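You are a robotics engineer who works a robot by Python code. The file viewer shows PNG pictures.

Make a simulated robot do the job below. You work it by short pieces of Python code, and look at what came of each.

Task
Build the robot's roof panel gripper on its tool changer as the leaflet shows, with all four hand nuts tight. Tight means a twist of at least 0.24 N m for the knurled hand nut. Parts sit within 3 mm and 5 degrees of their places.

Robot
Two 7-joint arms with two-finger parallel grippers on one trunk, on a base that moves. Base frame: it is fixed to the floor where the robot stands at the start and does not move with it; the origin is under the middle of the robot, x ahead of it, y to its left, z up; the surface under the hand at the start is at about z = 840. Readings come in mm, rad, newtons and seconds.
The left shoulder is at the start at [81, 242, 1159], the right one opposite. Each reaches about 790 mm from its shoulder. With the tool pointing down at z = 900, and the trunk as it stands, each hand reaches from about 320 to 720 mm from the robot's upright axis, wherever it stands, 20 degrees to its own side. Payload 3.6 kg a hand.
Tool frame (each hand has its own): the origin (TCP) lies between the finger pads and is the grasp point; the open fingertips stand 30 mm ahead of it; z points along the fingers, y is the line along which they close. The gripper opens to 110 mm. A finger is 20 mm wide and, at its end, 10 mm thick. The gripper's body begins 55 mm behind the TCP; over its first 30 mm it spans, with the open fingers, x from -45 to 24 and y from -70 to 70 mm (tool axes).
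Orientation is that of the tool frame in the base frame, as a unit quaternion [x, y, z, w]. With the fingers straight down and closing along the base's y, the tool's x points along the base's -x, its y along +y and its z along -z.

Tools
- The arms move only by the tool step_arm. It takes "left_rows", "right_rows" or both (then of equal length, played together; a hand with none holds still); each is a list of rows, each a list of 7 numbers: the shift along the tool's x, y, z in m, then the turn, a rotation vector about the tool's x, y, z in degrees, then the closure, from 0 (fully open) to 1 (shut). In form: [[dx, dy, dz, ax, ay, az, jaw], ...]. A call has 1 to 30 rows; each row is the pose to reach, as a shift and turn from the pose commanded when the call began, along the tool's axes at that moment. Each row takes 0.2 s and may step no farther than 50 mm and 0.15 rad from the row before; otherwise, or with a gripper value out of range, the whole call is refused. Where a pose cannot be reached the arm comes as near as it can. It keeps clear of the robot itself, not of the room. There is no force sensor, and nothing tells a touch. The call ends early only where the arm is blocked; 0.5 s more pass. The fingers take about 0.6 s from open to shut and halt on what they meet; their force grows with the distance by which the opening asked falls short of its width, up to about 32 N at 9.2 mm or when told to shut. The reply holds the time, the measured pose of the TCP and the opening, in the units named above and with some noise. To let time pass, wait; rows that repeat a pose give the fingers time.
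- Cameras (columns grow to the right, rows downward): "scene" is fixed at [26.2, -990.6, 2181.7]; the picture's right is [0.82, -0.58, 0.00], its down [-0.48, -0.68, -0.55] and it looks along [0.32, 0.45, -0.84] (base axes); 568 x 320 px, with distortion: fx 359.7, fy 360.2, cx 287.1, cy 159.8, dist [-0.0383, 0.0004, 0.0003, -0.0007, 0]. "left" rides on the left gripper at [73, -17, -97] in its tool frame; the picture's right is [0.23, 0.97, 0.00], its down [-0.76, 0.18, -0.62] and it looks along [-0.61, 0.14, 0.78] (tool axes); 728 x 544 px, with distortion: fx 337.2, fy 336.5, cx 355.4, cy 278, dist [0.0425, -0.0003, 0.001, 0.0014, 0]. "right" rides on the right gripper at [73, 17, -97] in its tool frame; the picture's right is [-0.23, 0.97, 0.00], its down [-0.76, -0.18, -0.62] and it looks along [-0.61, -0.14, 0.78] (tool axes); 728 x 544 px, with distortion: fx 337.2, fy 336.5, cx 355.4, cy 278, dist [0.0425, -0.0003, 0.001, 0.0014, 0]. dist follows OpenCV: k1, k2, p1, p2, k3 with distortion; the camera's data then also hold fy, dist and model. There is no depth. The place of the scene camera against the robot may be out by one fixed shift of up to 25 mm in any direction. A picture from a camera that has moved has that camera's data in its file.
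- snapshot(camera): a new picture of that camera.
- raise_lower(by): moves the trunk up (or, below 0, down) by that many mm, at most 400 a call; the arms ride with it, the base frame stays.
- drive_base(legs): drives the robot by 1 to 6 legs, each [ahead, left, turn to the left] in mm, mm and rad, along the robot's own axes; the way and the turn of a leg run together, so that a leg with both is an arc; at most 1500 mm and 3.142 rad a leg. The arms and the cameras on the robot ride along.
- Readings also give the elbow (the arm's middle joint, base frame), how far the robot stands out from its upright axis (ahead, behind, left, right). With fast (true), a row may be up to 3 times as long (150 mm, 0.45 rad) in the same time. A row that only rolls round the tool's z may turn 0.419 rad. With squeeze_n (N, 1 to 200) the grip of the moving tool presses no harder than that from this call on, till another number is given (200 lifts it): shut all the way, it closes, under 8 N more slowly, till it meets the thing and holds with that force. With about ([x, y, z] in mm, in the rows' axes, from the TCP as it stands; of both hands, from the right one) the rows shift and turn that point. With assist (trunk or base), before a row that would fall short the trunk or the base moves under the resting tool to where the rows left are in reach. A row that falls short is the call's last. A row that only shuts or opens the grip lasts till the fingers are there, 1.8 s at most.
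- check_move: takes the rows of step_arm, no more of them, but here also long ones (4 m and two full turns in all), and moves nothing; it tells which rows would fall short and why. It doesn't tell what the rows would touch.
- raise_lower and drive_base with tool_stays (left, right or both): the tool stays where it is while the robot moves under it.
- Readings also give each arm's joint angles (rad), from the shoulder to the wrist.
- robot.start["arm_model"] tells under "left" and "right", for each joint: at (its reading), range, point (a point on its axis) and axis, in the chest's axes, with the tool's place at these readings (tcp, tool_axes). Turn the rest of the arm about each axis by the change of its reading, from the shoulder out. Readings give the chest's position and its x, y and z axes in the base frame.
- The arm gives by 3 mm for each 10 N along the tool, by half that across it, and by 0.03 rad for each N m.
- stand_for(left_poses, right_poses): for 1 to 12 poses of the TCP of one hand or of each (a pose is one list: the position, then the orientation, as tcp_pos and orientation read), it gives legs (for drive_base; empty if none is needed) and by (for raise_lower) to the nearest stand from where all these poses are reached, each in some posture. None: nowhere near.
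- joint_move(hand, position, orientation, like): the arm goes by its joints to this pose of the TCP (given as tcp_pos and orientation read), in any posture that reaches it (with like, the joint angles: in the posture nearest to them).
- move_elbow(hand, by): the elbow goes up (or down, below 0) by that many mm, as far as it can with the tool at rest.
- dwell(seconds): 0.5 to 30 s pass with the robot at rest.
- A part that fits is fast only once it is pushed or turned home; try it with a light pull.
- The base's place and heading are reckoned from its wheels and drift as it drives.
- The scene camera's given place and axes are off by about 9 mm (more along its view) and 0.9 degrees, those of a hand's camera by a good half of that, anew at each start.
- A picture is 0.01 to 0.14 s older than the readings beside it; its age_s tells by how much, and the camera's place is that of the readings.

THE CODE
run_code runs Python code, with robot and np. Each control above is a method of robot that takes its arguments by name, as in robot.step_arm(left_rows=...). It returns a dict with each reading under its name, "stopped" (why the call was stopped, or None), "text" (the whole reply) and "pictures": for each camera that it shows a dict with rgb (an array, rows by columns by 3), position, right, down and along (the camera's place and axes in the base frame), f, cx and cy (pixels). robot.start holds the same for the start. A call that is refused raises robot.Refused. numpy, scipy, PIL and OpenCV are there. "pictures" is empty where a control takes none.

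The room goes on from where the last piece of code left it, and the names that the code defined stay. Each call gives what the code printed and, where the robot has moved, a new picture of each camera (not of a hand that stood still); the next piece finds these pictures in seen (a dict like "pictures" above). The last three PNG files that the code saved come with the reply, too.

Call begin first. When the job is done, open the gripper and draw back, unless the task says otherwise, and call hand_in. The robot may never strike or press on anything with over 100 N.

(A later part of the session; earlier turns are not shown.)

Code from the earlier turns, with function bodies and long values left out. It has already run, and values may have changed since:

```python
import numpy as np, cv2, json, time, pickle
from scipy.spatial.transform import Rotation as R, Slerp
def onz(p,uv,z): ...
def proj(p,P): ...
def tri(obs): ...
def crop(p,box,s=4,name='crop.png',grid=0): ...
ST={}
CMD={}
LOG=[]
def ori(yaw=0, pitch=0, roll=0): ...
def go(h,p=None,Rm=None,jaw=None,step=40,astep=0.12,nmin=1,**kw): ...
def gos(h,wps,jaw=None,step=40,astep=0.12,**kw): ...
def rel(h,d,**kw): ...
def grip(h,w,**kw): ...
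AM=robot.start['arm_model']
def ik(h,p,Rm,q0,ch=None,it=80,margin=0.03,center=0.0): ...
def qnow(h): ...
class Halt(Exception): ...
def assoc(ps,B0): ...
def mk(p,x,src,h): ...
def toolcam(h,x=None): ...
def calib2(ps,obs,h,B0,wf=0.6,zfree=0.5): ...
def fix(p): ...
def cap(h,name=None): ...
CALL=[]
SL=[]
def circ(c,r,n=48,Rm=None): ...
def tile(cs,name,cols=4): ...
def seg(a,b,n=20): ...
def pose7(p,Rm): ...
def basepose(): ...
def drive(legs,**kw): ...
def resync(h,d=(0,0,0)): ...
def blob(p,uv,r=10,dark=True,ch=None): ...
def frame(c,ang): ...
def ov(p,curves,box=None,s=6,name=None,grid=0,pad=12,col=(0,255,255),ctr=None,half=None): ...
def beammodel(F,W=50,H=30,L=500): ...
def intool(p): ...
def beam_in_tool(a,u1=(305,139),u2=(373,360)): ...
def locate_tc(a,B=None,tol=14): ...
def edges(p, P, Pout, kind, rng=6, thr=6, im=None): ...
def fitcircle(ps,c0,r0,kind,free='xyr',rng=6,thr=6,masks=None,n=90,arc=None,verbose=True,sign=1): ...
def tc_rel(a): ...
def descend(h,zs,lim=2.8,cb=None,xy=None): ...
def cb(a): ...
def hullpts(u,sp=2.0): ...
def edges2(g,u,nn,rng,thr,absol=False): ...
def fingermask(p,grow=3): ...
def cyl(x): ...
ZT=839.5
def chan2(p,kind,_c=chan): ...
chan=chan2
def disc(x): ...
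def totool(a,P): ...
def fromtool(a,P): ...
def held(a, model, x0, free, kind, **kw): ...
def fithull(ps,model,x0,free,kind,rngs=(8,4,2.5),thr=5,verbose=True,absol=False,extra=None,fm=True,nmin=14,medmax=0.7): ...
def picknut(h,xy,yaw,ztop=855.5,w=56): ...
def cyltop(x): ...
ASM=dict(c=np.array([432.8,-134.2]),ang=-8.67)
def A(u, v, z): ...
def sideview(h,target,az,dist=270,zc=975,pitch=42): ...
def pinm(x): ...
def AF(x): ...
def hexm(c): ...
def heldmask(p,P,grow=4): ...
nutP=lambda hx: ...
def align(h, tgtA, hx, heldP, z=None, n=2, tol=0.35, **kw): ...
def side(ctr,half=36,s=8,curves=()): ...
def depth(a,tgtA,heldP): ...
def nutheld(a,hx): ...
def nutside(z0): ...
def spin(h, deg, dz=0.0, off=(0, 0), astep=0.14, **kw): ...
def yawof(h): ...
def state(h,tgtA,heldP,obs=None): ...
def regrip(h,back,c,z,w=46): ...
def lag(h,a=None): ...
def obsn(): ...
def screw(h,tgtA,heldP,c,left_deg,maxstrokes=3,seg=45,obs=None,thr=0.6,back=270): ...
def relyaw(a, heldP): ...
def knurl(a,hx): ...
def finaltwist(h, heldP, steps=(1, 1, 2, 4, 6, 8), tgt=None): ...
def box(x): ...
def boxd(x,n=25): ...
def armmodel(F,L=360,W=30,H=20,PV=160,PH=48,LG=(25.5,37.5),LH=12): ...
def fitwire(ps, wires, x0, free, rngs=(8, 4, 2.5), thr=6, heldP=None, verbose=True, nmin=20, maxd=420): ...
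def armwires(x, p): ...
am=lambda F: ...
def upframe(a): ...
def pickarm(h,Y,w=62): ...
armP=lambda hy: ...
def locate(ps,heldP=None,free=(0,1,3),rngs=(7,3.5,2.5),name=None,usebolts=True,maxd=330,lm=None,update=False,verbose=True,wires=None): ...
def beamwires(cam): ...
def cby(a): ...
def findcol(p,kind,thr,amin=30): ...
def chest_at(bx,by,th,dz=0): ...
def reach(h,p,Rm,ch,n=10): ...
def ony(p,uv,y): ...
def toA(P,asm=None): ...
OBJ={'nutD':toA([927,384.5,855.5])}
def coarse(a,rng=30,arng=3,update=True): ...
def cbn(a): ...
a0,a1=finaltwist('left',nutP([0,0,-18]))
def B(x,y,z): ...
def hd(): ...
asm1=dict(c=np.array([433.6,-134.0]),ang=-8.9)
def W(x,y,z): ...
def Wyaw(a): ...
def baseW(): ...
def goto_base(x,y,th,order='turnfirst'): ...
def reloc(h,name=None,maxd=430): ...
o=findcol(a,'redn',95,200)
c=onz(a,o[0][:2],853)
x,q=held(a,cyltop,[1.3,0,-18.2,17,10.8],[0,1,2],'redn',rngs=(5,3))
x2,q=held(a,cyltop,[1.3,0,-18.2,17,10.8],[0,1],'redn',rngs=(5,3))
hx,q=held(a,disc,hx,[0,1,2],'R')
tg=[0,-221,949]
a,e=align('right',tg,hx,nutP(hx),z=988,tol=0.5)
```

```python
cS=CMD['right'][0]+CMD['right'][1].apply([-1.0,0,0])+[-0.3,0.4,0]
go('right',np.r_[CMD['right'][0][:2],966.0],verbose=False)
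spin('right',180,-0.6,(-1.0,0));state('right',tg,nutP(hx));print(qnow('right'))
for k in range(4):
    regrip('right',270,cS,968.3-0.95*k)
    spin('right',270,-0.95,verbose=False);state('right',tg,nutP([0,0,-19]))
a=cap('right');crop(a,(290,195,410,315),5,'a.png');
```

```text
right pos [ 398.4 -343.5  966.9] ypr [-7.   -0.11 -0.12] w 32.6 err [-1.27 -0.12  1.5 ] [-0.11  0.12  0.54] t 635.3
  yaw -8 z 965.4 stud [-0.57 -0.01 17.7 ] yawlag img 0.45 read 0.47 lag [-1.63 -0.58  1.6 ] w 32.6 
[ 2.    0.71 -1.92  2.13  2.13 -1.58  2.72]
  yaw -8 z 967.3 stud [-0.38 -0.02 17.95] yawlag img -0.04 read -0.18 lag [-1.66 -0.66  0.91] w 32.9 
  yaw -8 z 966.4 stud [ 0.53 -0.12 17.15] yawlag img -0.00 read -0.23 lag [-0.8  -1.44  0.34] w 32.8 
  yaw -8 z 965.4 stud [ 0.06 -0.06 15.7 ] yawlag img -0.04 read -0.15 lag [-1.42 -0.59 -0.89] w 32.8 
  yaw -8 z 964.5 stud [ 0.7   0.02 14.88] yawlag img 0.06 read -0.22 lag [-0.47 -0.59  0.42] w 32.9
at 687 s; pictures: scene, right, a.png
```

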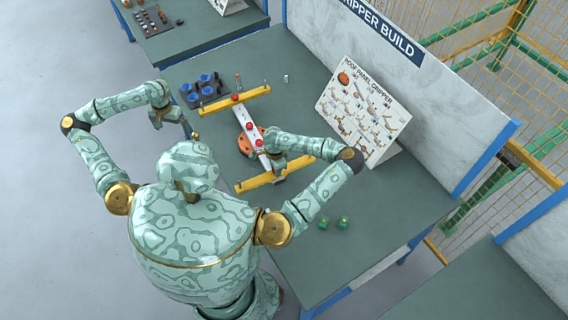

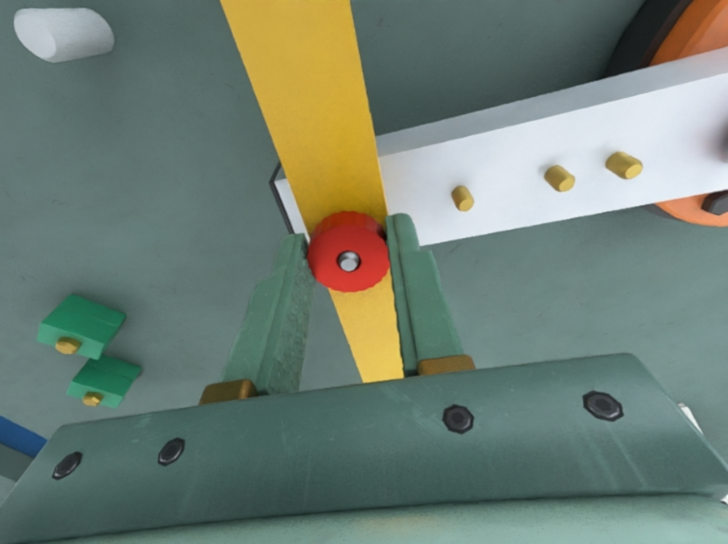

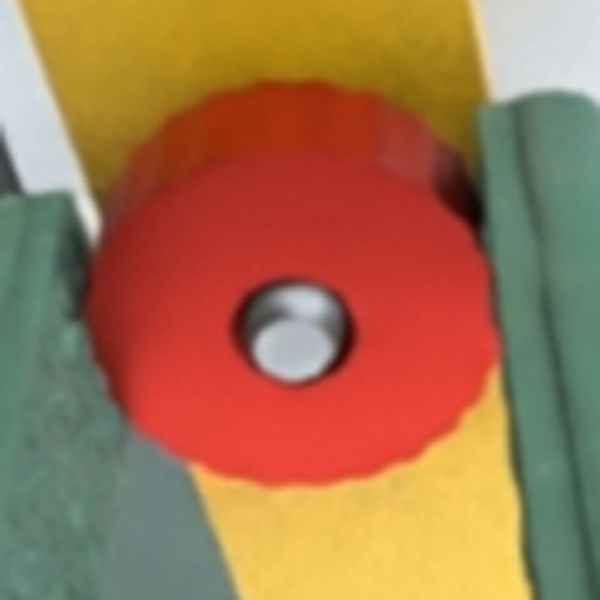

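```python
regrip('right',270,cS+[-0.7,-0.5,0],964.2)
for k in range(6):
    spin('right',45,-0.12,verbose=False);state('right',tg,nutP([0,0,-19]))
grip('right',46,verbose=False);spin('right',-180,astep=0.35)
grip('right',0,verbose=False)
for k in range(3):
    spin('right',20,verbose=False);state('right',tg,nutP([0,0,-19]))
grip('right',46,verbose=False);spin('right',-70,astep=0.35)
a0,a1=finaltwist('right',nutP([0,0,-18]))
tile([crop(p,(290,195,410,315),6,None) for p in(a0,a1)],'a.png',2)
```

```text
yaw -143 z 964.1 stud [-0.01  0.21 15.58] yawlag img 0.30 read 0.09 lag [-0.15  0.13 -0.45] w 32.6 
  yaw 172 z 964.0 stud [ 0.52  0.5  14.83] yawlag img -0.09 read -0.28 lag [ 0.27  0.68 -0.36] w 32.6 
!!! no landmarks
Traceback (most recent call last):
  File "code98", line 4, in <module>
    spin('right',45,-0.12,verbose=False);state('right',tg,nutP([0,0,-19]))
                                         ~~~~~^^^^^^^^^^^^^^^^^^^^^^^^^^^^
  File "code54", line 6, in state
    F=locate(a,heldP,free=(0,1,2,3),verbose=False);d=totool(a,F(tgtA))
  File "code69", line 34, in locate
    if not E and not BO and not EW: print('!!! no landmarks');raise Halt()
                                                              ^^^^^^^^^^^^
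Halt
at 697 s; pictures: scene, right
```

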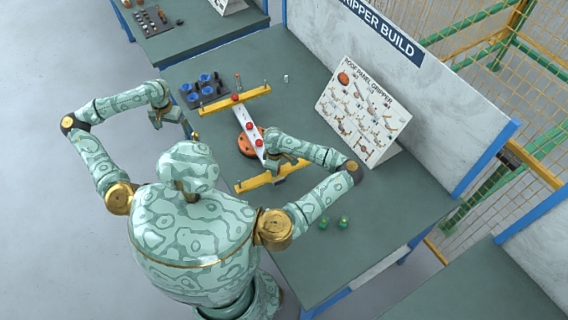

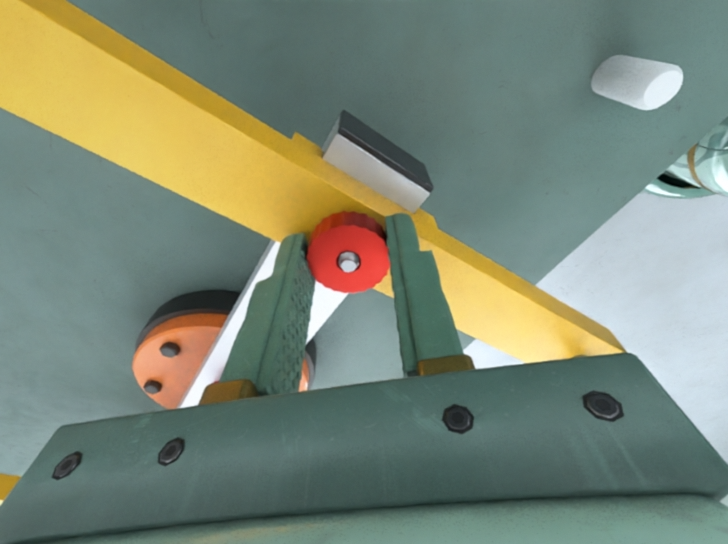

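```python
spin('right',90,-0.25,verbose=False);state('right',tg,nutP([0,0,-19]))
spin('right',45,-0.1,verbose=False);state('right',tg,nutP([0,0,-19]))
grip('right',46,verbose=False);spin('right',-225,astep=0.35)
grip('right',0,verbose=False)
for k in range(3):
    spin('right',17,verbose=False);state('right',tg,nutP([0,0,-19]))
grip('right',46,verbose=False);spin('right',-25,astep=0.35)
a0,a1=finaltwist('right',nutP([0,0,-18]))
tile([crop(p,(290,195,410,315),6,None) for p in(a0,a1)],'a.png',2)
```

```text
yaw 37 z 963.6 stud [ 1.9  -0.34 12.27] yawlag img 0.56 read 0.46 lag [-0.08 -0.31  0.85] w 31.9 
  yaw -8 z 963.5 stud [ 0.6  -0.   13.68] yawlag img 0.70 read 0.55 lag [-0.46  0.3  -0.26] w 31.9 
right pos [ 400.6 -342.5  964.2] ypr [-142.19    0.25    0.03] w 46.0 err [0.94 1.12 0.71] [-0.18  0.18  0.35] t 705.1
  yaw -160 z 963.5 stud [ 0.89  0.31 14.2 ] yawlag img 0.97 read 0.77 lag [-1.56  0.6  -0.31] w 32.1 
  yaw -177 z 963.5 stud [ 0.77  0.42 14.  ] yawlag img 0.74 read 0.61 lag [-1.19  1.17 -0.66] w 32.1 
  yaw 166 z 963.5 stud [ 0.57  0.54 13.74] yawlag img 0.98 read 0.72 lag [-0.38  0.43 -0.84] w 32.1 
right pos [ 401.  -343.6  963.3] ypr [-168.52   -0.02   -0.23] w 46.4 err [ 1.34  0.02 -0.19] [0.23 0.02 0.02] t 710.3
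free turn seen 22.15 of 22
[(1, 0.75, 32.7), (2, 0.72, 32.8), (4, 0.8, 32.9), (8, 0.17, 32.6), (14, 0.29, 32.6), (22, 0.47, 32.2)]
spring-back 0.63 deg = 0.36 Nm
at 716 s; pictures: scene, right, a.png
```

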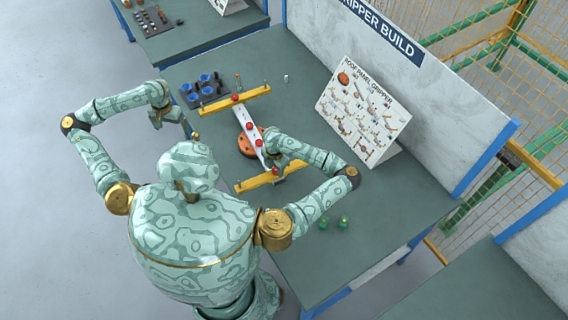

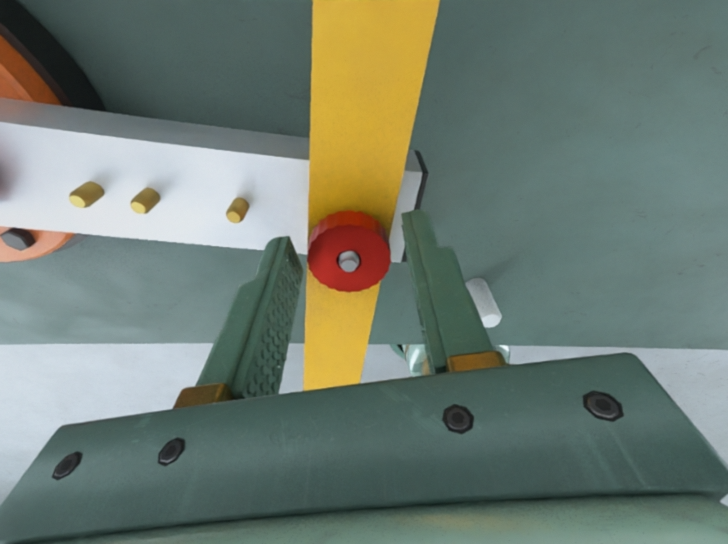

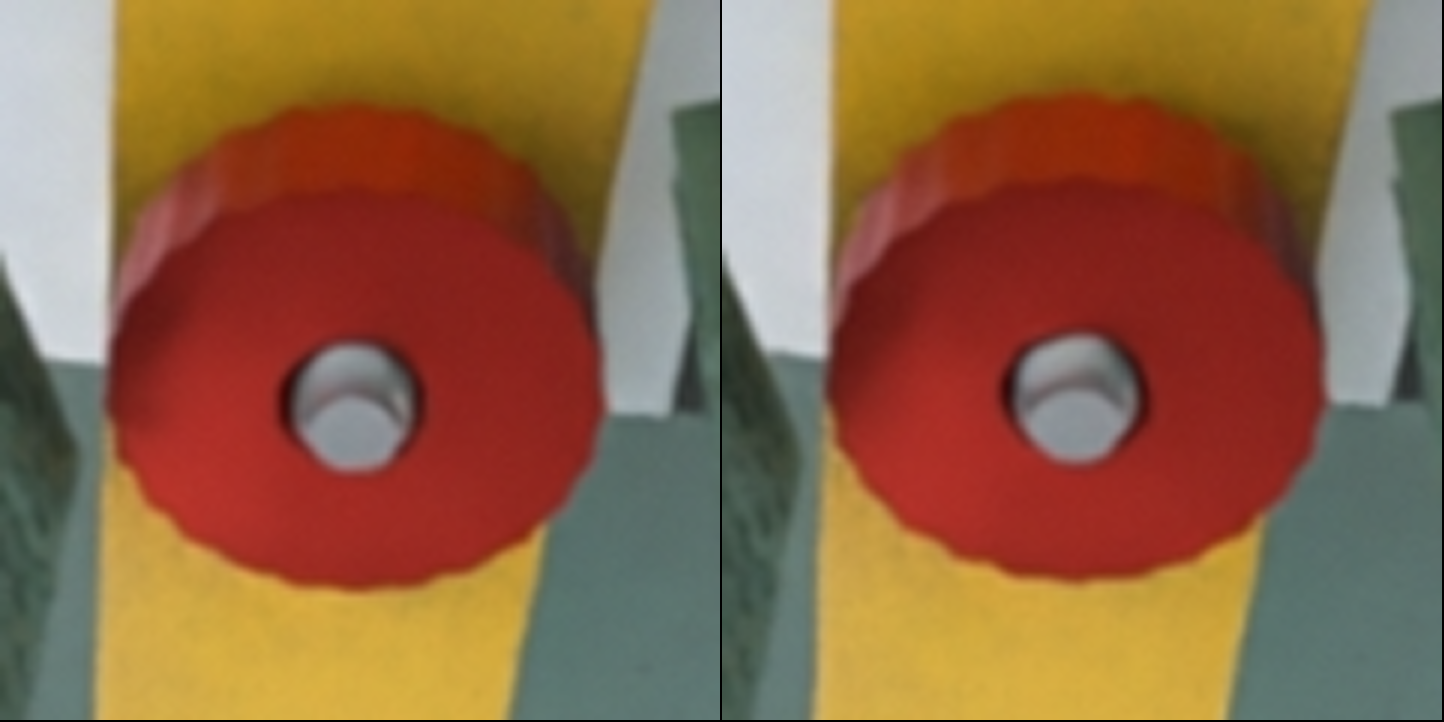

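```python
rel('right',[0,0,140],step=30)
go('right',B(400,-300,1120),ori(hd()),jaw=0,astep=0.14) if False else None
spin('right',140,astep=0.35);go('right',B(400,-300,1120),ori(hd()),jaw=0);print(qnow('right'))
s0,s1,s2=SL
print('sleeves')
for o in([(s0,(461,144)),(s1,(171,176))],[(s0,(454,293)),(s1,(219,313)),(s2,(358,56))],[(s0,(385,286)),(s2,(261,42))],[(s0,(340,247)),(s1,(84,268))]):
    print(tri([(p,np.array(u)) for p,u in o]))
def ring(x): return circ(x[:3],x[3],48)
CU=[]
for u0,u1 in(((373,49),(54,84)),((500,55),(183,95)),((364,179),(96,207)),((475,219),(224,246))):
    c=tri([(s0,np.array(u0)),(s1,np.array(u1))])[0];CU.append(c);print('cup',c)
print('tray',onz(s0,[(316,282),(478,290)],845),onz(s1,[(4,13),(257,37),(274,306)],845))
crop(s0,(300,100,540,320),5,'a.png',grid=20);
```

```text
right pos [ 399.7 -343.9 1104.5] ypr [-168.64    0.13    0.1 ] w 46.2 err [ 0.04 -0.28  1.01] [-0.13  0.1  -0.1 ] t 717.6
right pos [ 398.9 -344.  1103. ] ypr [50.93 -0.26 -0.  ] w 46.2 err [-0.76 -0.38 -0.49] [-0.2   0.16 -0.53] t 719.4
right pos [ 492.2 -455.5 1120.7] ypr [43.9  -0.02  0.26] w 109.6 err [-1.23 -0.21  0.7 ] [0.17 0.19 0.18] t 720.9
[ 2.6   1.09 -2.12  2.07  2.66 -1.97  1.52]
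sleeves
(array([377.98, 321.77, 885.46]), [array([-0. ,  0.3]), array([-0.1, -0.3])])
(array([493.83, 332.96, 886.54]), [array([ 0. , -0.6]), array([0. , 0.6]), array([-0.1,  0.1])])
(array([487.59, 275.27, 885.86]), [array([ 0.2, -0.2]), array([-0.3,  0.3])])
(array([449.82, 238.45, 888.66]), [array([-0.1, -1.6]), array([0.3, 1.6])])
cup [324.38 261.51 878.01]
cup [328.55 339.54 878.46]
cup [402.47 256.97 877.61]
cup [434.59 344.13 875.22]
tray [[506.3  212.47 845.  ]
 [515.96 370.01 845.  ]] [[285.75 223.7  845.  ]
 [294.09 383.84 845.  ]
 [513.33 369.26 845.  ]]
at 721 s; pictures: scene, right, a.png
```

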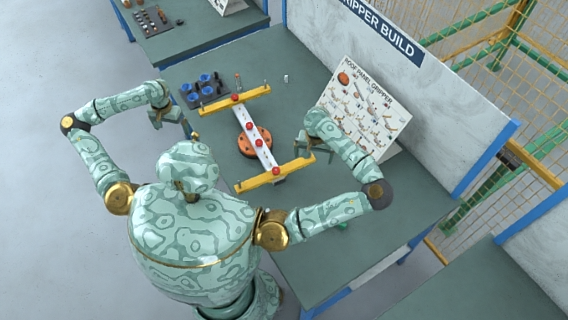

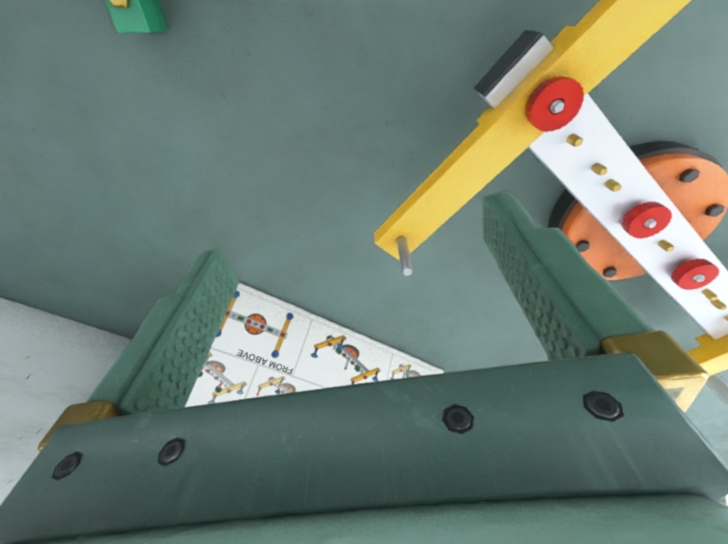

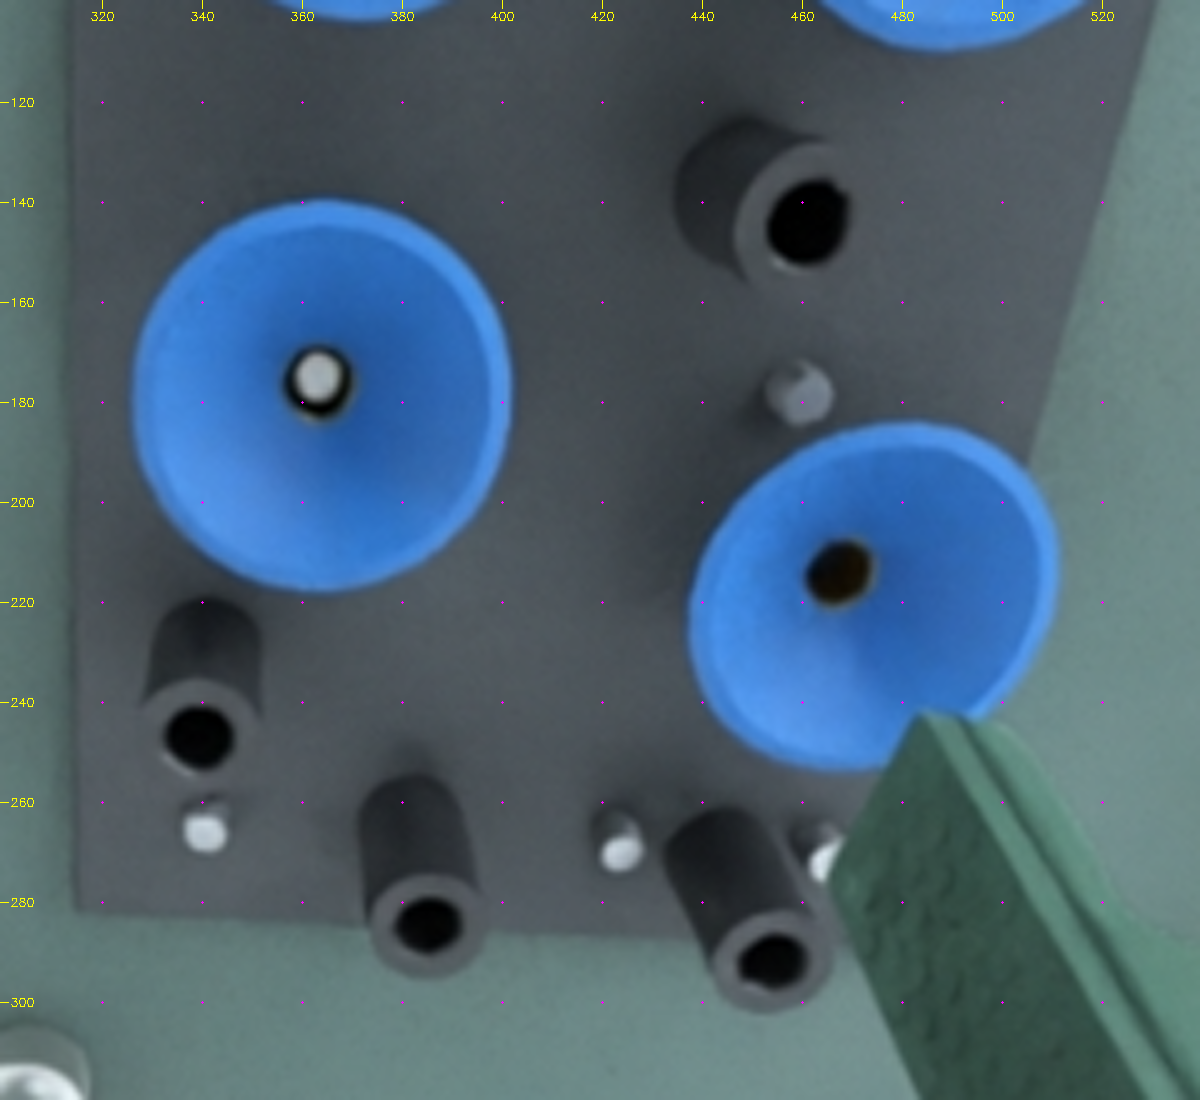

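```python
SLV={'S1':(378,321.8),'S2':(493.8,333),'S3':(487.6,275.3),'S4':(449.8,238.5)}
CUP={'C1':(324.4,261.5),'C2':(328.5,339.5),'C3':(402.5,257),'C4':(434.6,344)}
for k,v in {**SLV,**CUP}.items(): OBJ[k]=toA([*v,886 if k[0]=='S' else 877.5],asm1)
PINS={'NL':(-155,221),'FL':(155,221),'NR':(-155,-221),'FR':(155,-221)}
def marg(h,p,yaw,ch,q0=None):
    rg=np.array(AM[h]['range']);best=-1
    for q0 in([1.8,0.7,-1.6,1.8,2.3,-1.9,1.5],[1.8,0.1,-1.6,1.5,2.3,-1.9,0.8]):
        q,e,el=ik(h,p,ori(yaw),q0,ch,it=40,center=0.3)
        if e<2e-3: best=max(best,np.minimum(q-rg[:,0],rg[:,1]-q).min());break
    return round(float(best),2)
t0=time.time()
for h,st in(('left',(-10,0,0)),('left',(-20,-60,-20)),('left',(-30,-100,-35)),('left',(-40,-50,-45)),('left',(-20,-250,-20)),('right',(-20,0,30)),('right',(-20,-50,45)),('right',(-50,-50,40)),('right',(-30,0,0))):
    p=W(st[0],st[1],0);ch=chest_at(p[0],p[1],Wyaw(st[2]))
    print(h,st,{k:marg(h,A(*OBJ[k][:2],900),Wyaw(0),ch) for k in list(SLV)+list(CUP)},{k:min(marg(h,A(*v,z),Wyaw(st[2]),ch) for z in(977,1045)) for k,v in PINS.items()})
print(time.time()-t0)
```

```text
left (-10, 0, 0) {'S1': 0.33, 'S2': 0.82, 'S3': 0.75, 'S4': 0.58, 'C1': 0.1, 'C2': 0.17, 'C3': 0.39, 'C4': 0.57} {'NL': 0.14, 'FL': 0.38, 'NR': -1.0, 'FR': -1.0}
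left (-20, -60, -20) {'S1': 0.26, 'S2': 0.68, 'S3': 0.55, 'S4': 0.36, 'C1': -1.0, 'C2': 0.16, 'C3': 0.21, 'C4': 0.49} {'NL': -1.0, 'FL': 0.52, 'NR': 0.11, 'FR': -1.0}
left (-30, -100, -35) {'S1': 0.17, 'S2': 0.46, 'S3': 0.48, 'S4': 0.37, 'C1': 0.09, 'C2': 0.1, 'C3': 0.27, 'C4': 0.3} {'NL': -1.0, 'FL': 0.48, 'NR': 0.46, 'FR': 0.52}
left (-40, -50, -45) {'S1': 0.09, 'S2': 0.27, 'S3': 0.31, 'S4': 0.27, 'C1': 0.03, 'C2': 0.03, 'C3': 0.15, 'C4': 0.14} {'NL': -1.0, 'FL': 0.47, 'NR': 0.47, 'FR': 0.61}
left (-20, -250, -20) {'S1': 0.48, 'S2': 0.64, 'S3': 0.72, 'S4': 0.67, 'C1': 0.32, 'C2': 0.35, 'C3': 0.53, 'C4': 0.66} {'NL': -1.0, 'FL': 0.53, 'NR': 0.22, 'FR': 0.53}
right (-20, 0, 30) {'S1': 0.3, 'S2': -1.0, 'S3': 0.46, 'S4': 0.62, 'C1': 0.45, 'C2': 0.21, 'C3': 0.54, 'C4': 0.16} {'NL': 0.27, 'FL': 0.53, 'NR': -1.0, 'FR': 0.48}
right (-20, -50, 45) {'S1': 0.55, 'S2': 0.47, 'S3': 0.76, 'S4': 0.65, 'C1': 0.34, 'C2': 0.45, 'C3': 0.53, 'C4': 0.47} {'NL': 0.2, 'FL': 0.51, 'NR': -1.0, 'FR': 0.3}
right (-50, -50, 40) {'S1': 0.41, 'S2': -1.0, 'S3': 0.55, 'S4': 0.74, 'C1': 0.47, 'C2': 0.32, 'C3': 0.67, 'C4': 0.18} {'NL': 0.33, 'FL': 0.55, 'NR': -1.0, 'FR': 0.47}
right (-30, 0, 0) {'S1': -1.0, 'S2': -1.0, 'S3': -1.0, 'S4': -1.0, 'C1': -1.0, 'C2': -1.0, 'C3': -1.0, 'C4': -1.0} {'NL': 0.28, 'FL': -1.0, 'NR': -1.0, 'FR': 0.56}
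7.091627359390259
at 721 s; pictures: none, as the robot has not moved
```

```python
def goto_base(x,y,th,order='turnfirst'):
    p,h0=baseW();d=np.array([x-p[0],y-p[1],0]);legs=[]
    tr=lambda h:[float(v) for v in R.from_euler('z',-h,degrees=True).apply(d)[:2]]+[0.0]
    turn=[0.0,0.0,float(np.radians(th-h0))]
    if order=='turnfirst': legs=([turn] if abs(th-h0)>2 else [])+[tr(th if abs(th-h0)>2 else h0)]
    else: legs=[tr(h0)]+([turn] if abs(th-h0)>2 else [])
    legs=[l for l in legs if abs(l[2])>0 or np.hypot(l[0],l[1])>4]
    print('legs',np.round(legs,2).tolist());drive(legs);resync('left');resync('right')
    # expect the drive to have gone as asked: shift the stored assembly pose to match
    pw,hw=baseW();b,_=basepose();thx=th if abs(th-h0)>2 else h0
    ASM['ang']=hd()-thx+asm1['ang'];ASM['c']=b[:2]+R.from_euler('z',hd()-thx,degrees=True).apply([*(asm1['c']-[x,y]),0])[:2]
goto_base(-25,-250,-20)
go('left',A(0,100,1100),ori(hd()+10))
reloc('left','a.png');
```

```text
legs [[0.0, 0.0, -1.09], [-107.37, 243.13, 0.0]]
['t: 726.2', 'trunk travel left (down, up): [-284.0, 479.0]', 'robot x, y, heading: [-16.8, -240.9, -0.364]', 'stands out: [473.0, 319.0, 549.0, 580.0]'] None
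left pos [ 462.8 -164.4 1110.4] ypr [-20.87   0.09   0.13] w 110.2 err [-0.49 -6.92 -0.1 ] [ 0.09 -0.13 -0.12] t 726.2
right pos [ 249.6 -670.8 1120.4] ypr [-20.51  -0.15   0.21] w 109.6 err [-0.5  -7.11  0.4 ] [0.25 0.07 0.35] t 726.2
left pos [ 462.7 -164.4 1110.8] ypr [-20.87   0.09   0.13] w 110.2 err [-0.1  0.   0.4] [ 0.09 -0.13 -0.12] t 726.9
right pos [ 249.6 -671.5 1120.4] ypr [-20.51  -0.15   0.21] w 109.6 err [0. 0. 0.] [0.25 0.07 0.35] t 727.3
left pos [ 459.6  -33.2 1099.5] ypr [-11.02   0.14  -0.22] w 110.2 err [-0.83  0.41 -0.5 ] [-0.24 -0.09 -0.17] t 728.6
coarse 1671.0 [  4.26 -15.44] -1.0
locate [ 445.24 -148.01    0.    -10.57] d [-2.5  -0.41] [0, 104.4, -104.4, 128.4, 169] bolts 0 edge pts 216 med 0.25
base in start frame (array([ -25.53, -240.71]), np.float64(-19.186974625858305))
at 729 s; pictures: scene, right, left, a.png
```

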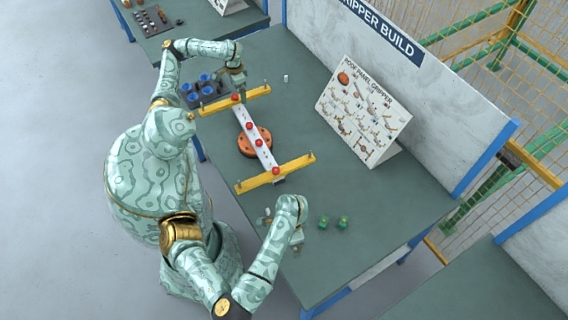

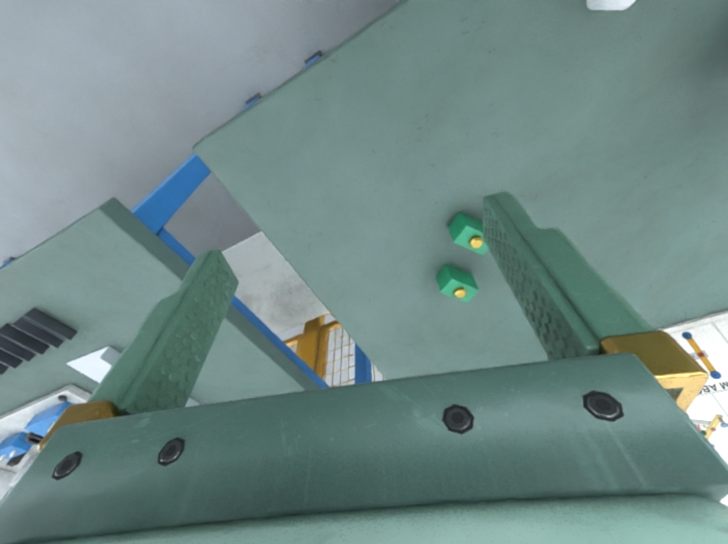

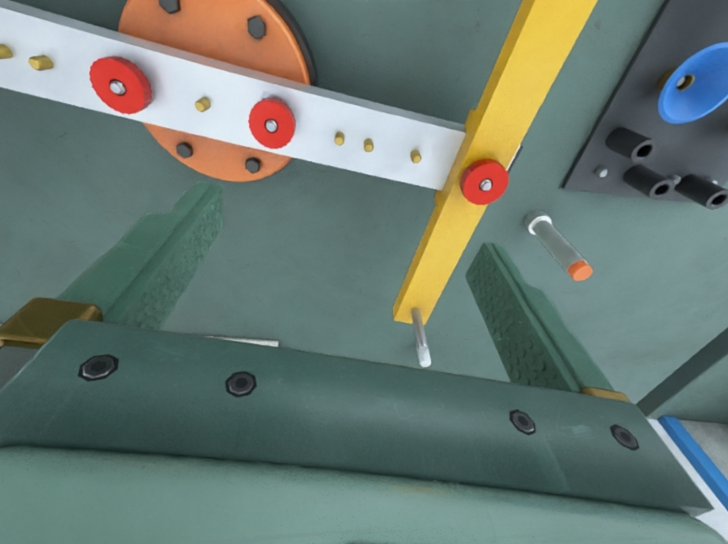

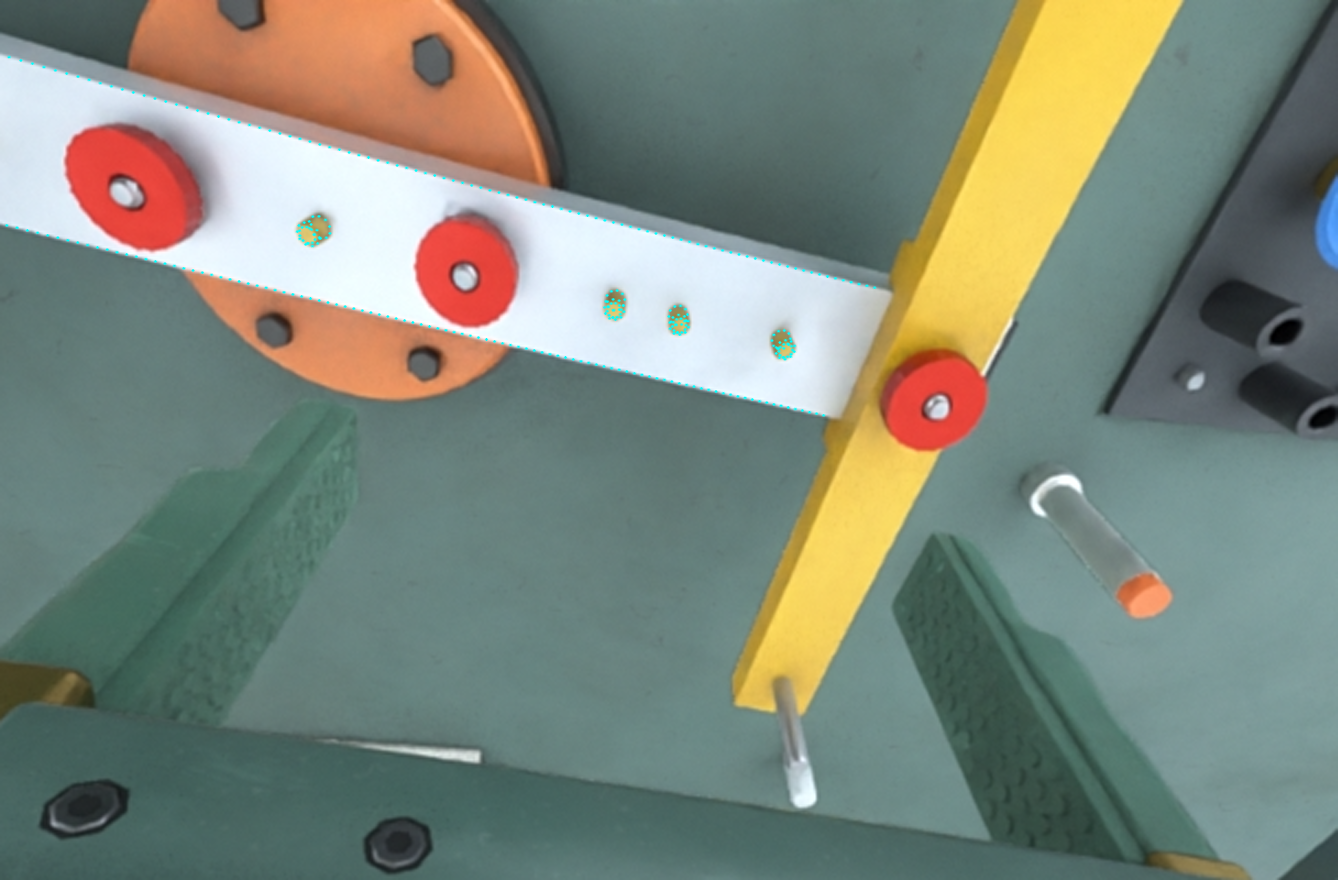

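```python
PV=[]
for off,yaw,pt in(((0,0,1050),0,0),((0,0,1050),-90,0),((-45,0,1030),0,20)):
    go('left',A(155+off[0],221+off[1],off[2]),ori(ASM['ang']+yaw,pt));PV.append(cap('left'))
ARM0=[*A(0,221,928.8),ASM['ang'],350,36,20]
def longpin(x): return np.vstack([circ(x[:3],x[3],24),circ([x[0],x[1],x[2]+x[4]-1],x[3],24),circ([x[0],x[1],x[2]+x[4]],x[3]-1,24)])
cs=[]
for p in PV:
    y=fitwire([p],armwires,ARM0,[0,1,3],maxd=260);Fy=frame(y[:3],y[3]);c=Fy([155,0,0])
    cs.append(ov(p,[circ(c,5,16),circ(c+[0,0,52],4,16)]+am(Fy)[:6],ctr=c+[0,0,22],half=70,s=3.8))
tile(cs,'a.png',3)
```

```text
left pos [ 637.8   40.5 1050. ] ypr [-10.44   0.24  -0.09] w 110.2 err [-0.35 -0.31  0.  ] [-0.14 -0.22  0.13] t 730.6
left pos [ 639.    40.4 1049.4] ypr [-100.87   -0.15   -0.18] w 110.2 err [ 0.85 -0.41 -0.6 ] [ 0.18  0.15 -0.3 ] t 734.0
left pos [ 593.9   49.1 1030.9] ypr [-10.73  20.02   0.03] w 110.2 err [-0.01  0.03  0.9 ] [ 0.02 -0.02 -0.15] t 737.4
wire [485.12  70.55 928.8  -10.86 350.    36.    20.  ] n 87 med 0.17
wire [484.83  70.12 928.8  -10.68 350.    36.    20.  ] n 108 med 0.14
wire [486.47  70.3  928.8  -10.83 350.    36.    20.  ] n 97 med 0.25
at 737 s; pictures: scene, left, a.png
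```

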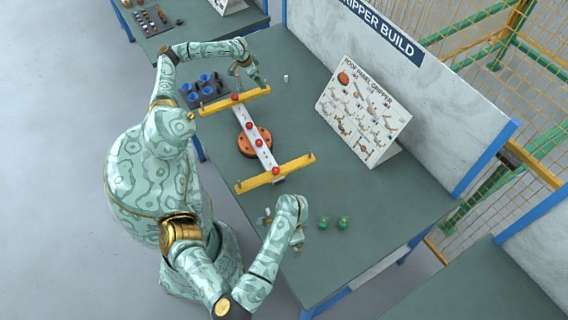

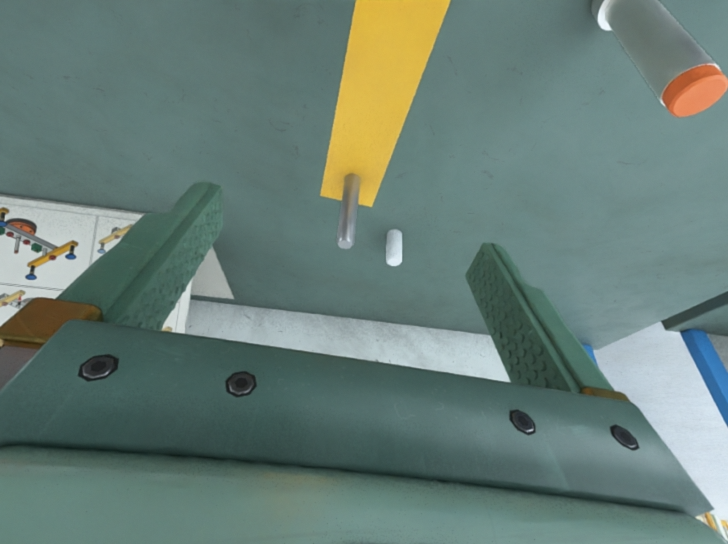

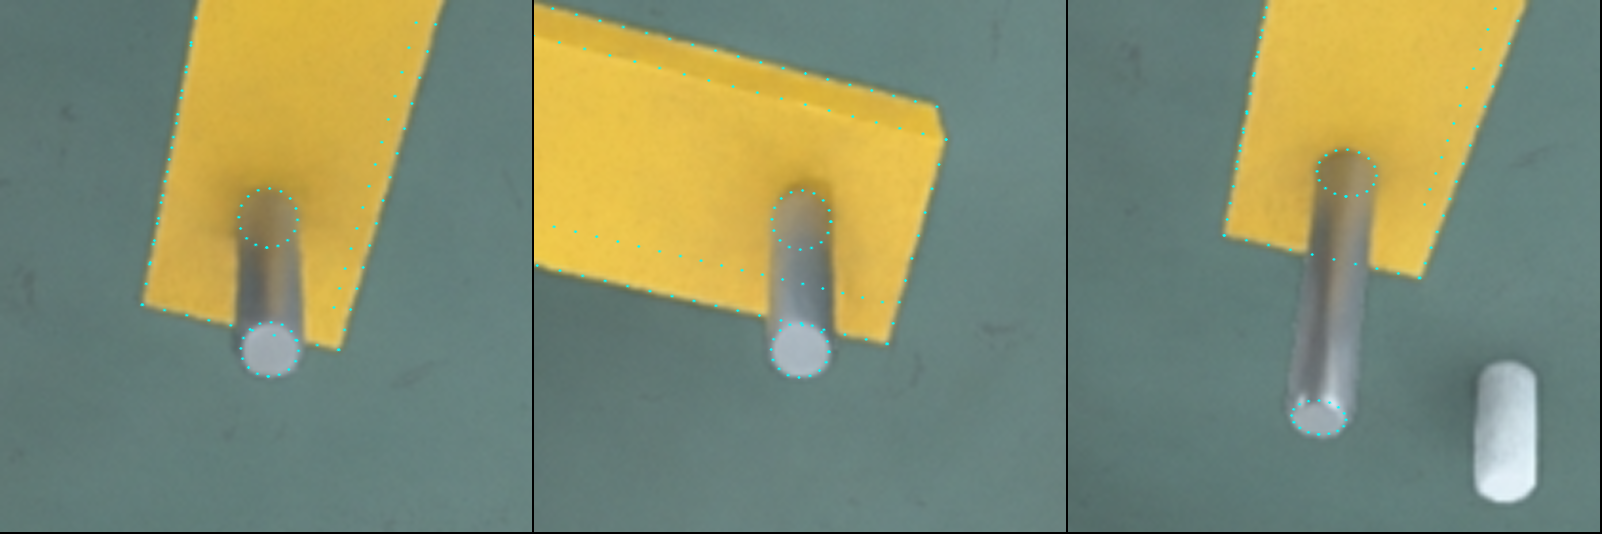

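```python
go('left',A(110,221,1070),ori(ASM['ang']))
TV=[]
for p,Rm in((W(450,290,1000),ori(Wyaw(0))),(W(430,230,1000),ori(Wyaw(0),0,20)),(W(400,300,975),ori(Wyaw(0),20,0))):
    gos('left',[(np.r_[p[:2],max(p[2],1040 if not TV else 0)],Rm),(p,Rm)]);TV.append(cap('left','s%d.png'%len(TV) if len(TV)<2 else None))
SF={}
for k in SLV:
    c=A(*OBJ[k]);vs=[p for p in TV if 20<proj(p,c)[0]<700 and 15<proj(p,c)[1]<330 and not fingermask(p,10)[int(proj(p,c)[1]),int(proj(p,c)[0])]]
    try:
        x=fithull(vs,disc,[*c,5.5],range(4) if len(vs)>1 else [0,1],'dark',rngs=(8,4,2.5),thr=3,medmax=1.5);SF[k]=x;print(k,len(vs),x[:3]-c)
    except Halt: pass
tile([ov(p,[circ(x[:3],x[3],16),circ(x[:3],9,24),circ(x[:3]-[0,0,40],9,24)],ctr=x[:3]-[0,0,15],half=48,s=4) for p in TV for x in SF.values()],'a.png',len(SF))
```

```text
left pos [ 595.2   49.1 1070. ] ypr [-10.55   0.15  -0.33] w 110.2 err [1.29 0.03 0.  ] [-0.35 -0.08  0.01] t 738.6
left pos [ 471.3  276.6 1001.4] ypr [-1.6 -0.   0. ] w 110.2 err [-2.68  1.26  1.4 ] [0.   0.   0.06] t 741.5
left pos [ 450.4  216.3 1001.2] ypr [-1.47  0.44 19.93] w 110.2 err [-1.84  0.36  1.2 ] [-0.08 -0.44  0.2 ] t 742.5
left pos [423.6 286.6 975.5] ypr [-1.36 20.04 -0.23] w 110.2 err [-0.69 -0.19  0.5 ] [-0.21 -0.03  0.24] t 744.3
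fit [402.46 309.48 885.04   5.47] n [37, 28, 38] med 0.19
S1 3 [-0.48  0.26 -0.96]
fit [519.16 317.84 884.76   5.38] n [24, 24, 24] med 0.2
S2 3 [ 0.14  0.79 -1.24]
fit [510.29 259.78 884.87   5.46] n [24, 24, 24] med 0.24
S3 3 [-0.85  0.23 -1.13]
fit [474.97 223.25 885.06   5.48] n [28, 25, 25] med 0.26
S4 3 [ 2.69 -0.62 -0.94]
at 744 s; pictures: scene, left, s0.png, s1.png, a.png
```

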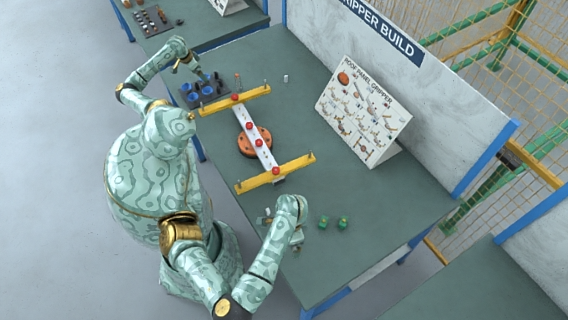

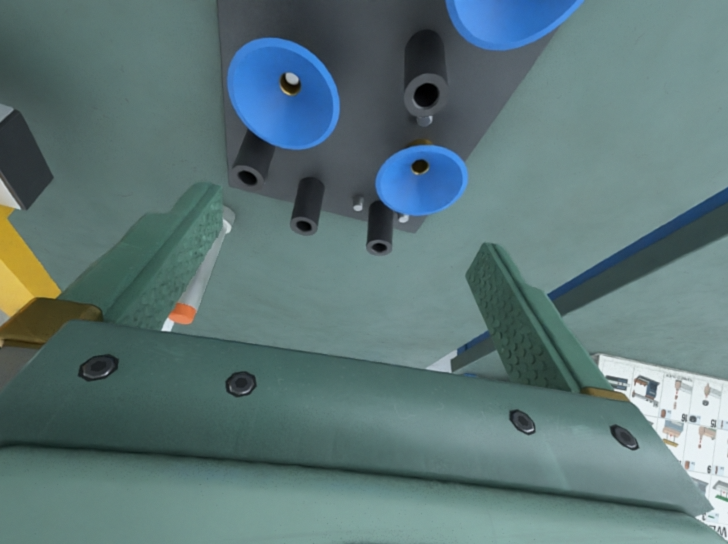

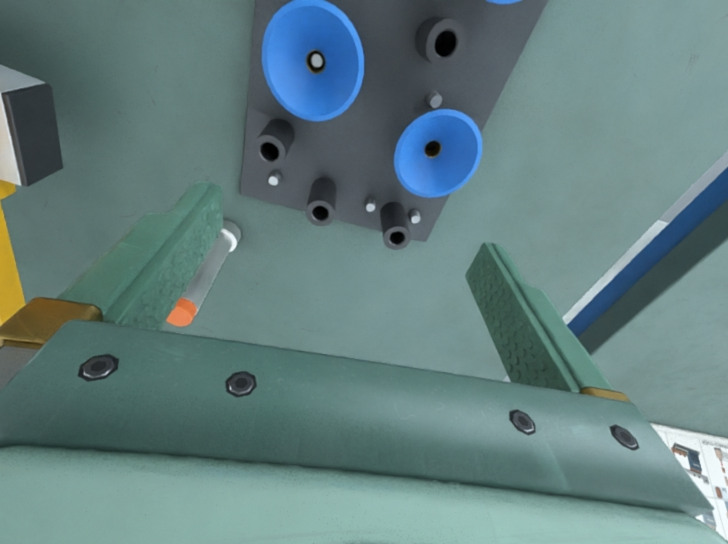

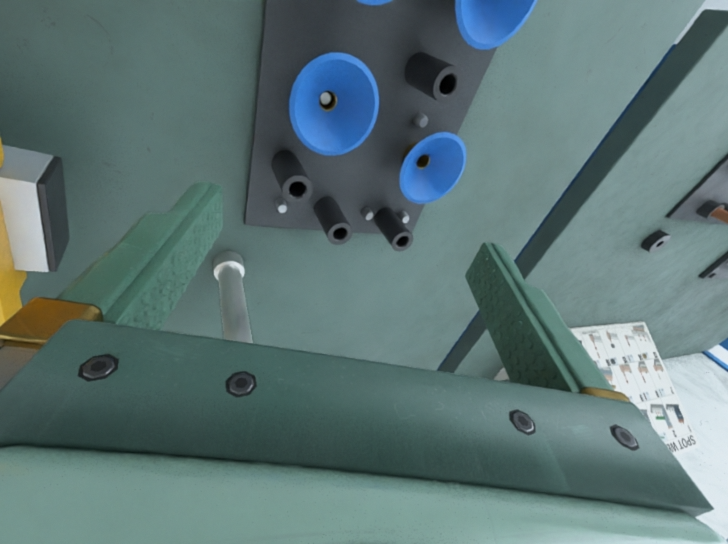

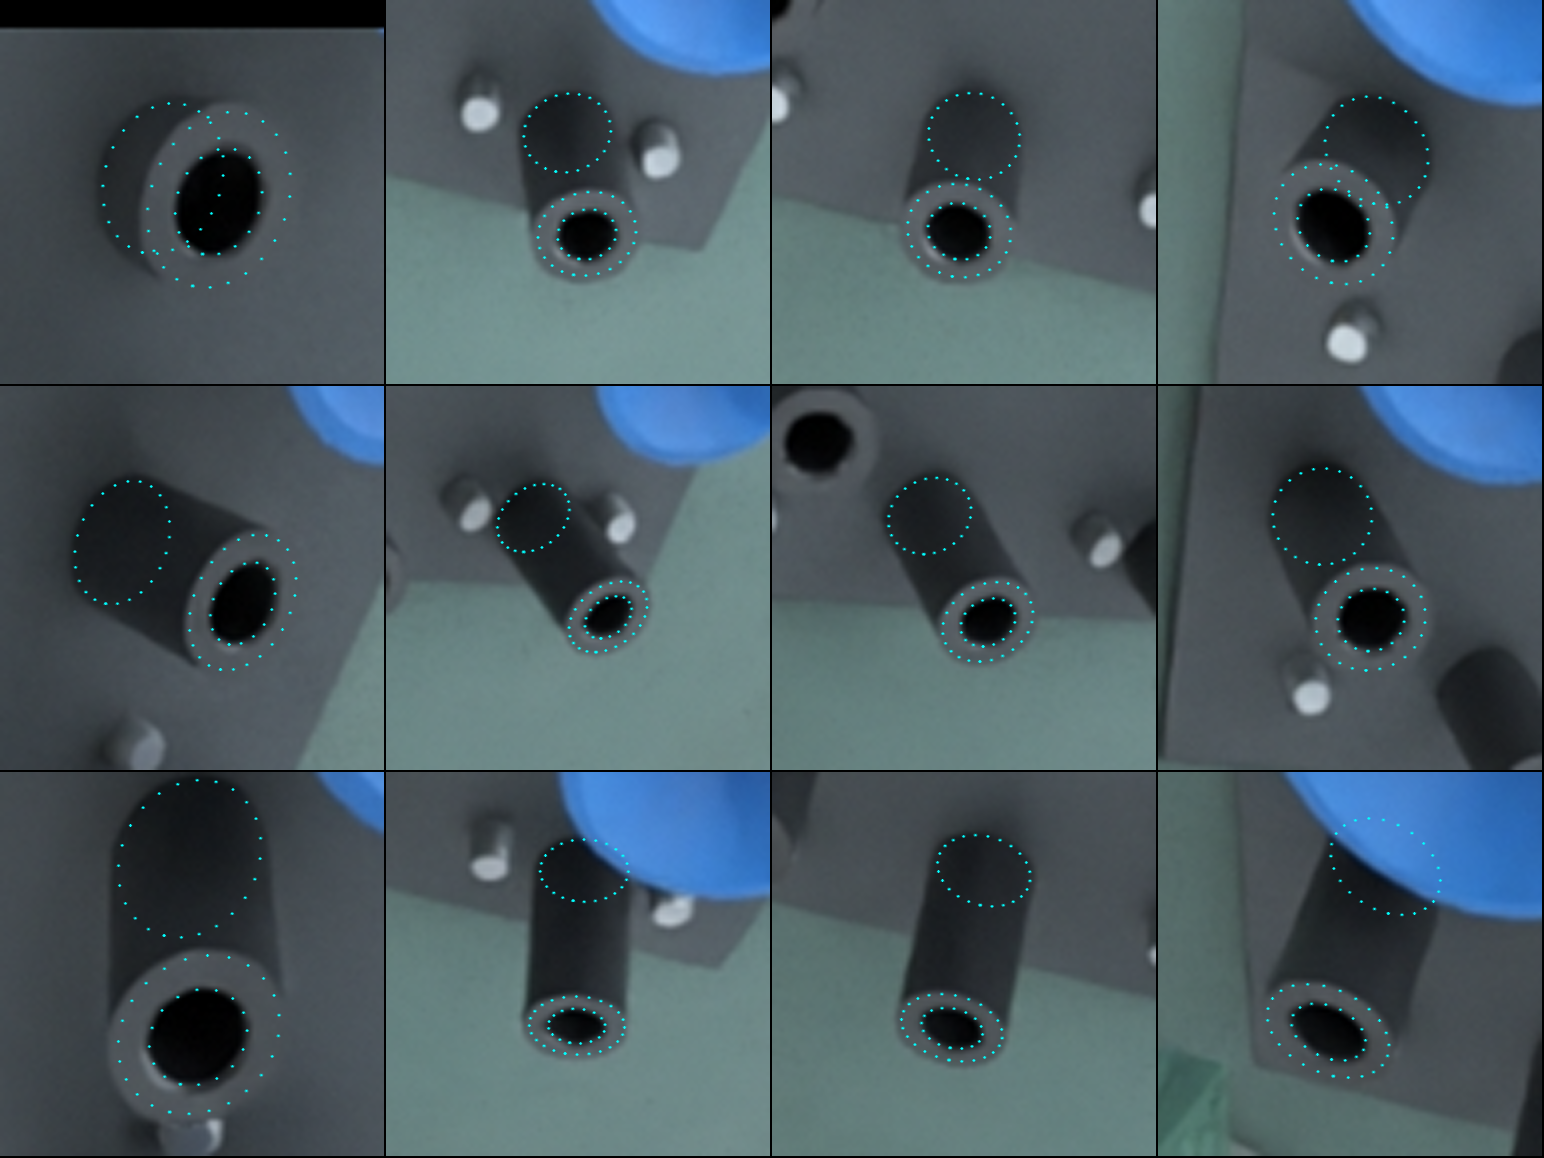

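```python
for k,x in SF.items(): OBJ[k]=toA([x[0],x[1],885])
o=[]
for p in(TV[0],TV[2],PV[2]):
    f=[v for v in findcol(p,'orange',70,60) if chan(p,'red')[int(v[1]),int(v[0])]>70];print(f);o.append((p,np.array(f[0][:2])))
print(tri(o))
print(onz(TV[1],(228,263),ZT+5),A(*OBJ['sensor']))
CF={}
for k in CUP:
    c=A(*OBJ[k]);vs=[p for p in TV if 0<proj(p,c)[0]<728 and -20<proj(p,c)[1]<330]
    try:
        x=fithull(vs,ring,[*c,28],range(4) if len(vs)>1 else [0,1],'blue',rngs=(8,4,2.5),thr=6,medmax=1.5);CF[k]=x;print(k,len(vs),x[:3]-c)
    except Halt: pass
```

```text
[(np.float64(5.834905660377358), np.float64(188.56603773584905), 212), (np.float64(8.48068107400131), np.float64(273.901768172888), 1527), (np.float64(183.34791666666666), np.float64(313.26458333333335), 480)]
[(np.float64(19.04647676161919), np.float64(269.9784107946027), 3335), (np.float64(183.3304347826087), np.float64(313.8985507246377), 345)]
[(np.float64(377.8880602121109), np.float64(88.4014368799179), 14615), (np.float64(694.5503239740821), np.float64(90.1572354211663), 2315)]
(array([563.77,  60.84, 910.59]), [array([-13.6,  58.6]), array([ -8.2, -21.5]), array([ 23.1, -58.2])])
[565.55 182.22 844.5 ] [571.45 183.36 839.5 ]
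!!! FIT FAILED [np.float64(347.6057425696617), np.float64(250.50500638615267), np.float64(877.5), 28] []
fit [354.94 327.55 877.5   28.  ] n [67] med 0.06
C2 1 [ 0.97 -0.8   0.  ]
fit [426.25 243.57 876.85  28.07] n [154, 152, 176] med 0.16
C3 3 [ 0.71 -0.16 -0.65]
fit [459.83 328.51 876.44  28.17] n [138, 108, 128] med 0.15
C4 3 [-0.34 -1.25 -1.06]
at 744 s; pictures: none, as the robot has not moved
```

```python
print(tri([(TV[0],np.array((181,316))),(PV[2],np.array((696,92)))]),tri([(SL[2],np.array((132,180))),(fix(CALL[1]),np.array((625,319)))]))
def sens(x): return np.vstack([circ(x[:3],x[3],24),circ([x[0],x[1],x[2]-x[4]],x[3],24)])
x=fithull([TV[0],TV[2],PV[2]],sens,[567,182,945,8,8],range(5),'orange',rngs=(14,7,3,2.5),medmax=3)
ov(PV[2],[sens(x),circ([x[0],x[1],ZT],11,24)],box=(560,0,728,140),s=6,name='a.png');
```

```text
(array([568.43, 183.66, 943.42]), [array([-0.2, -1.2]), array([-0.1,  2.1])]) (array([547.97, 198.27, 941.43]), [array([-0.2,  1.2]), array([ 0.4, -0.6])])
fit [568.16 182.9  945.96   8.35   8.37] n [25, 23, 81] med 0.24
at 744 s; pictures: a.png
```

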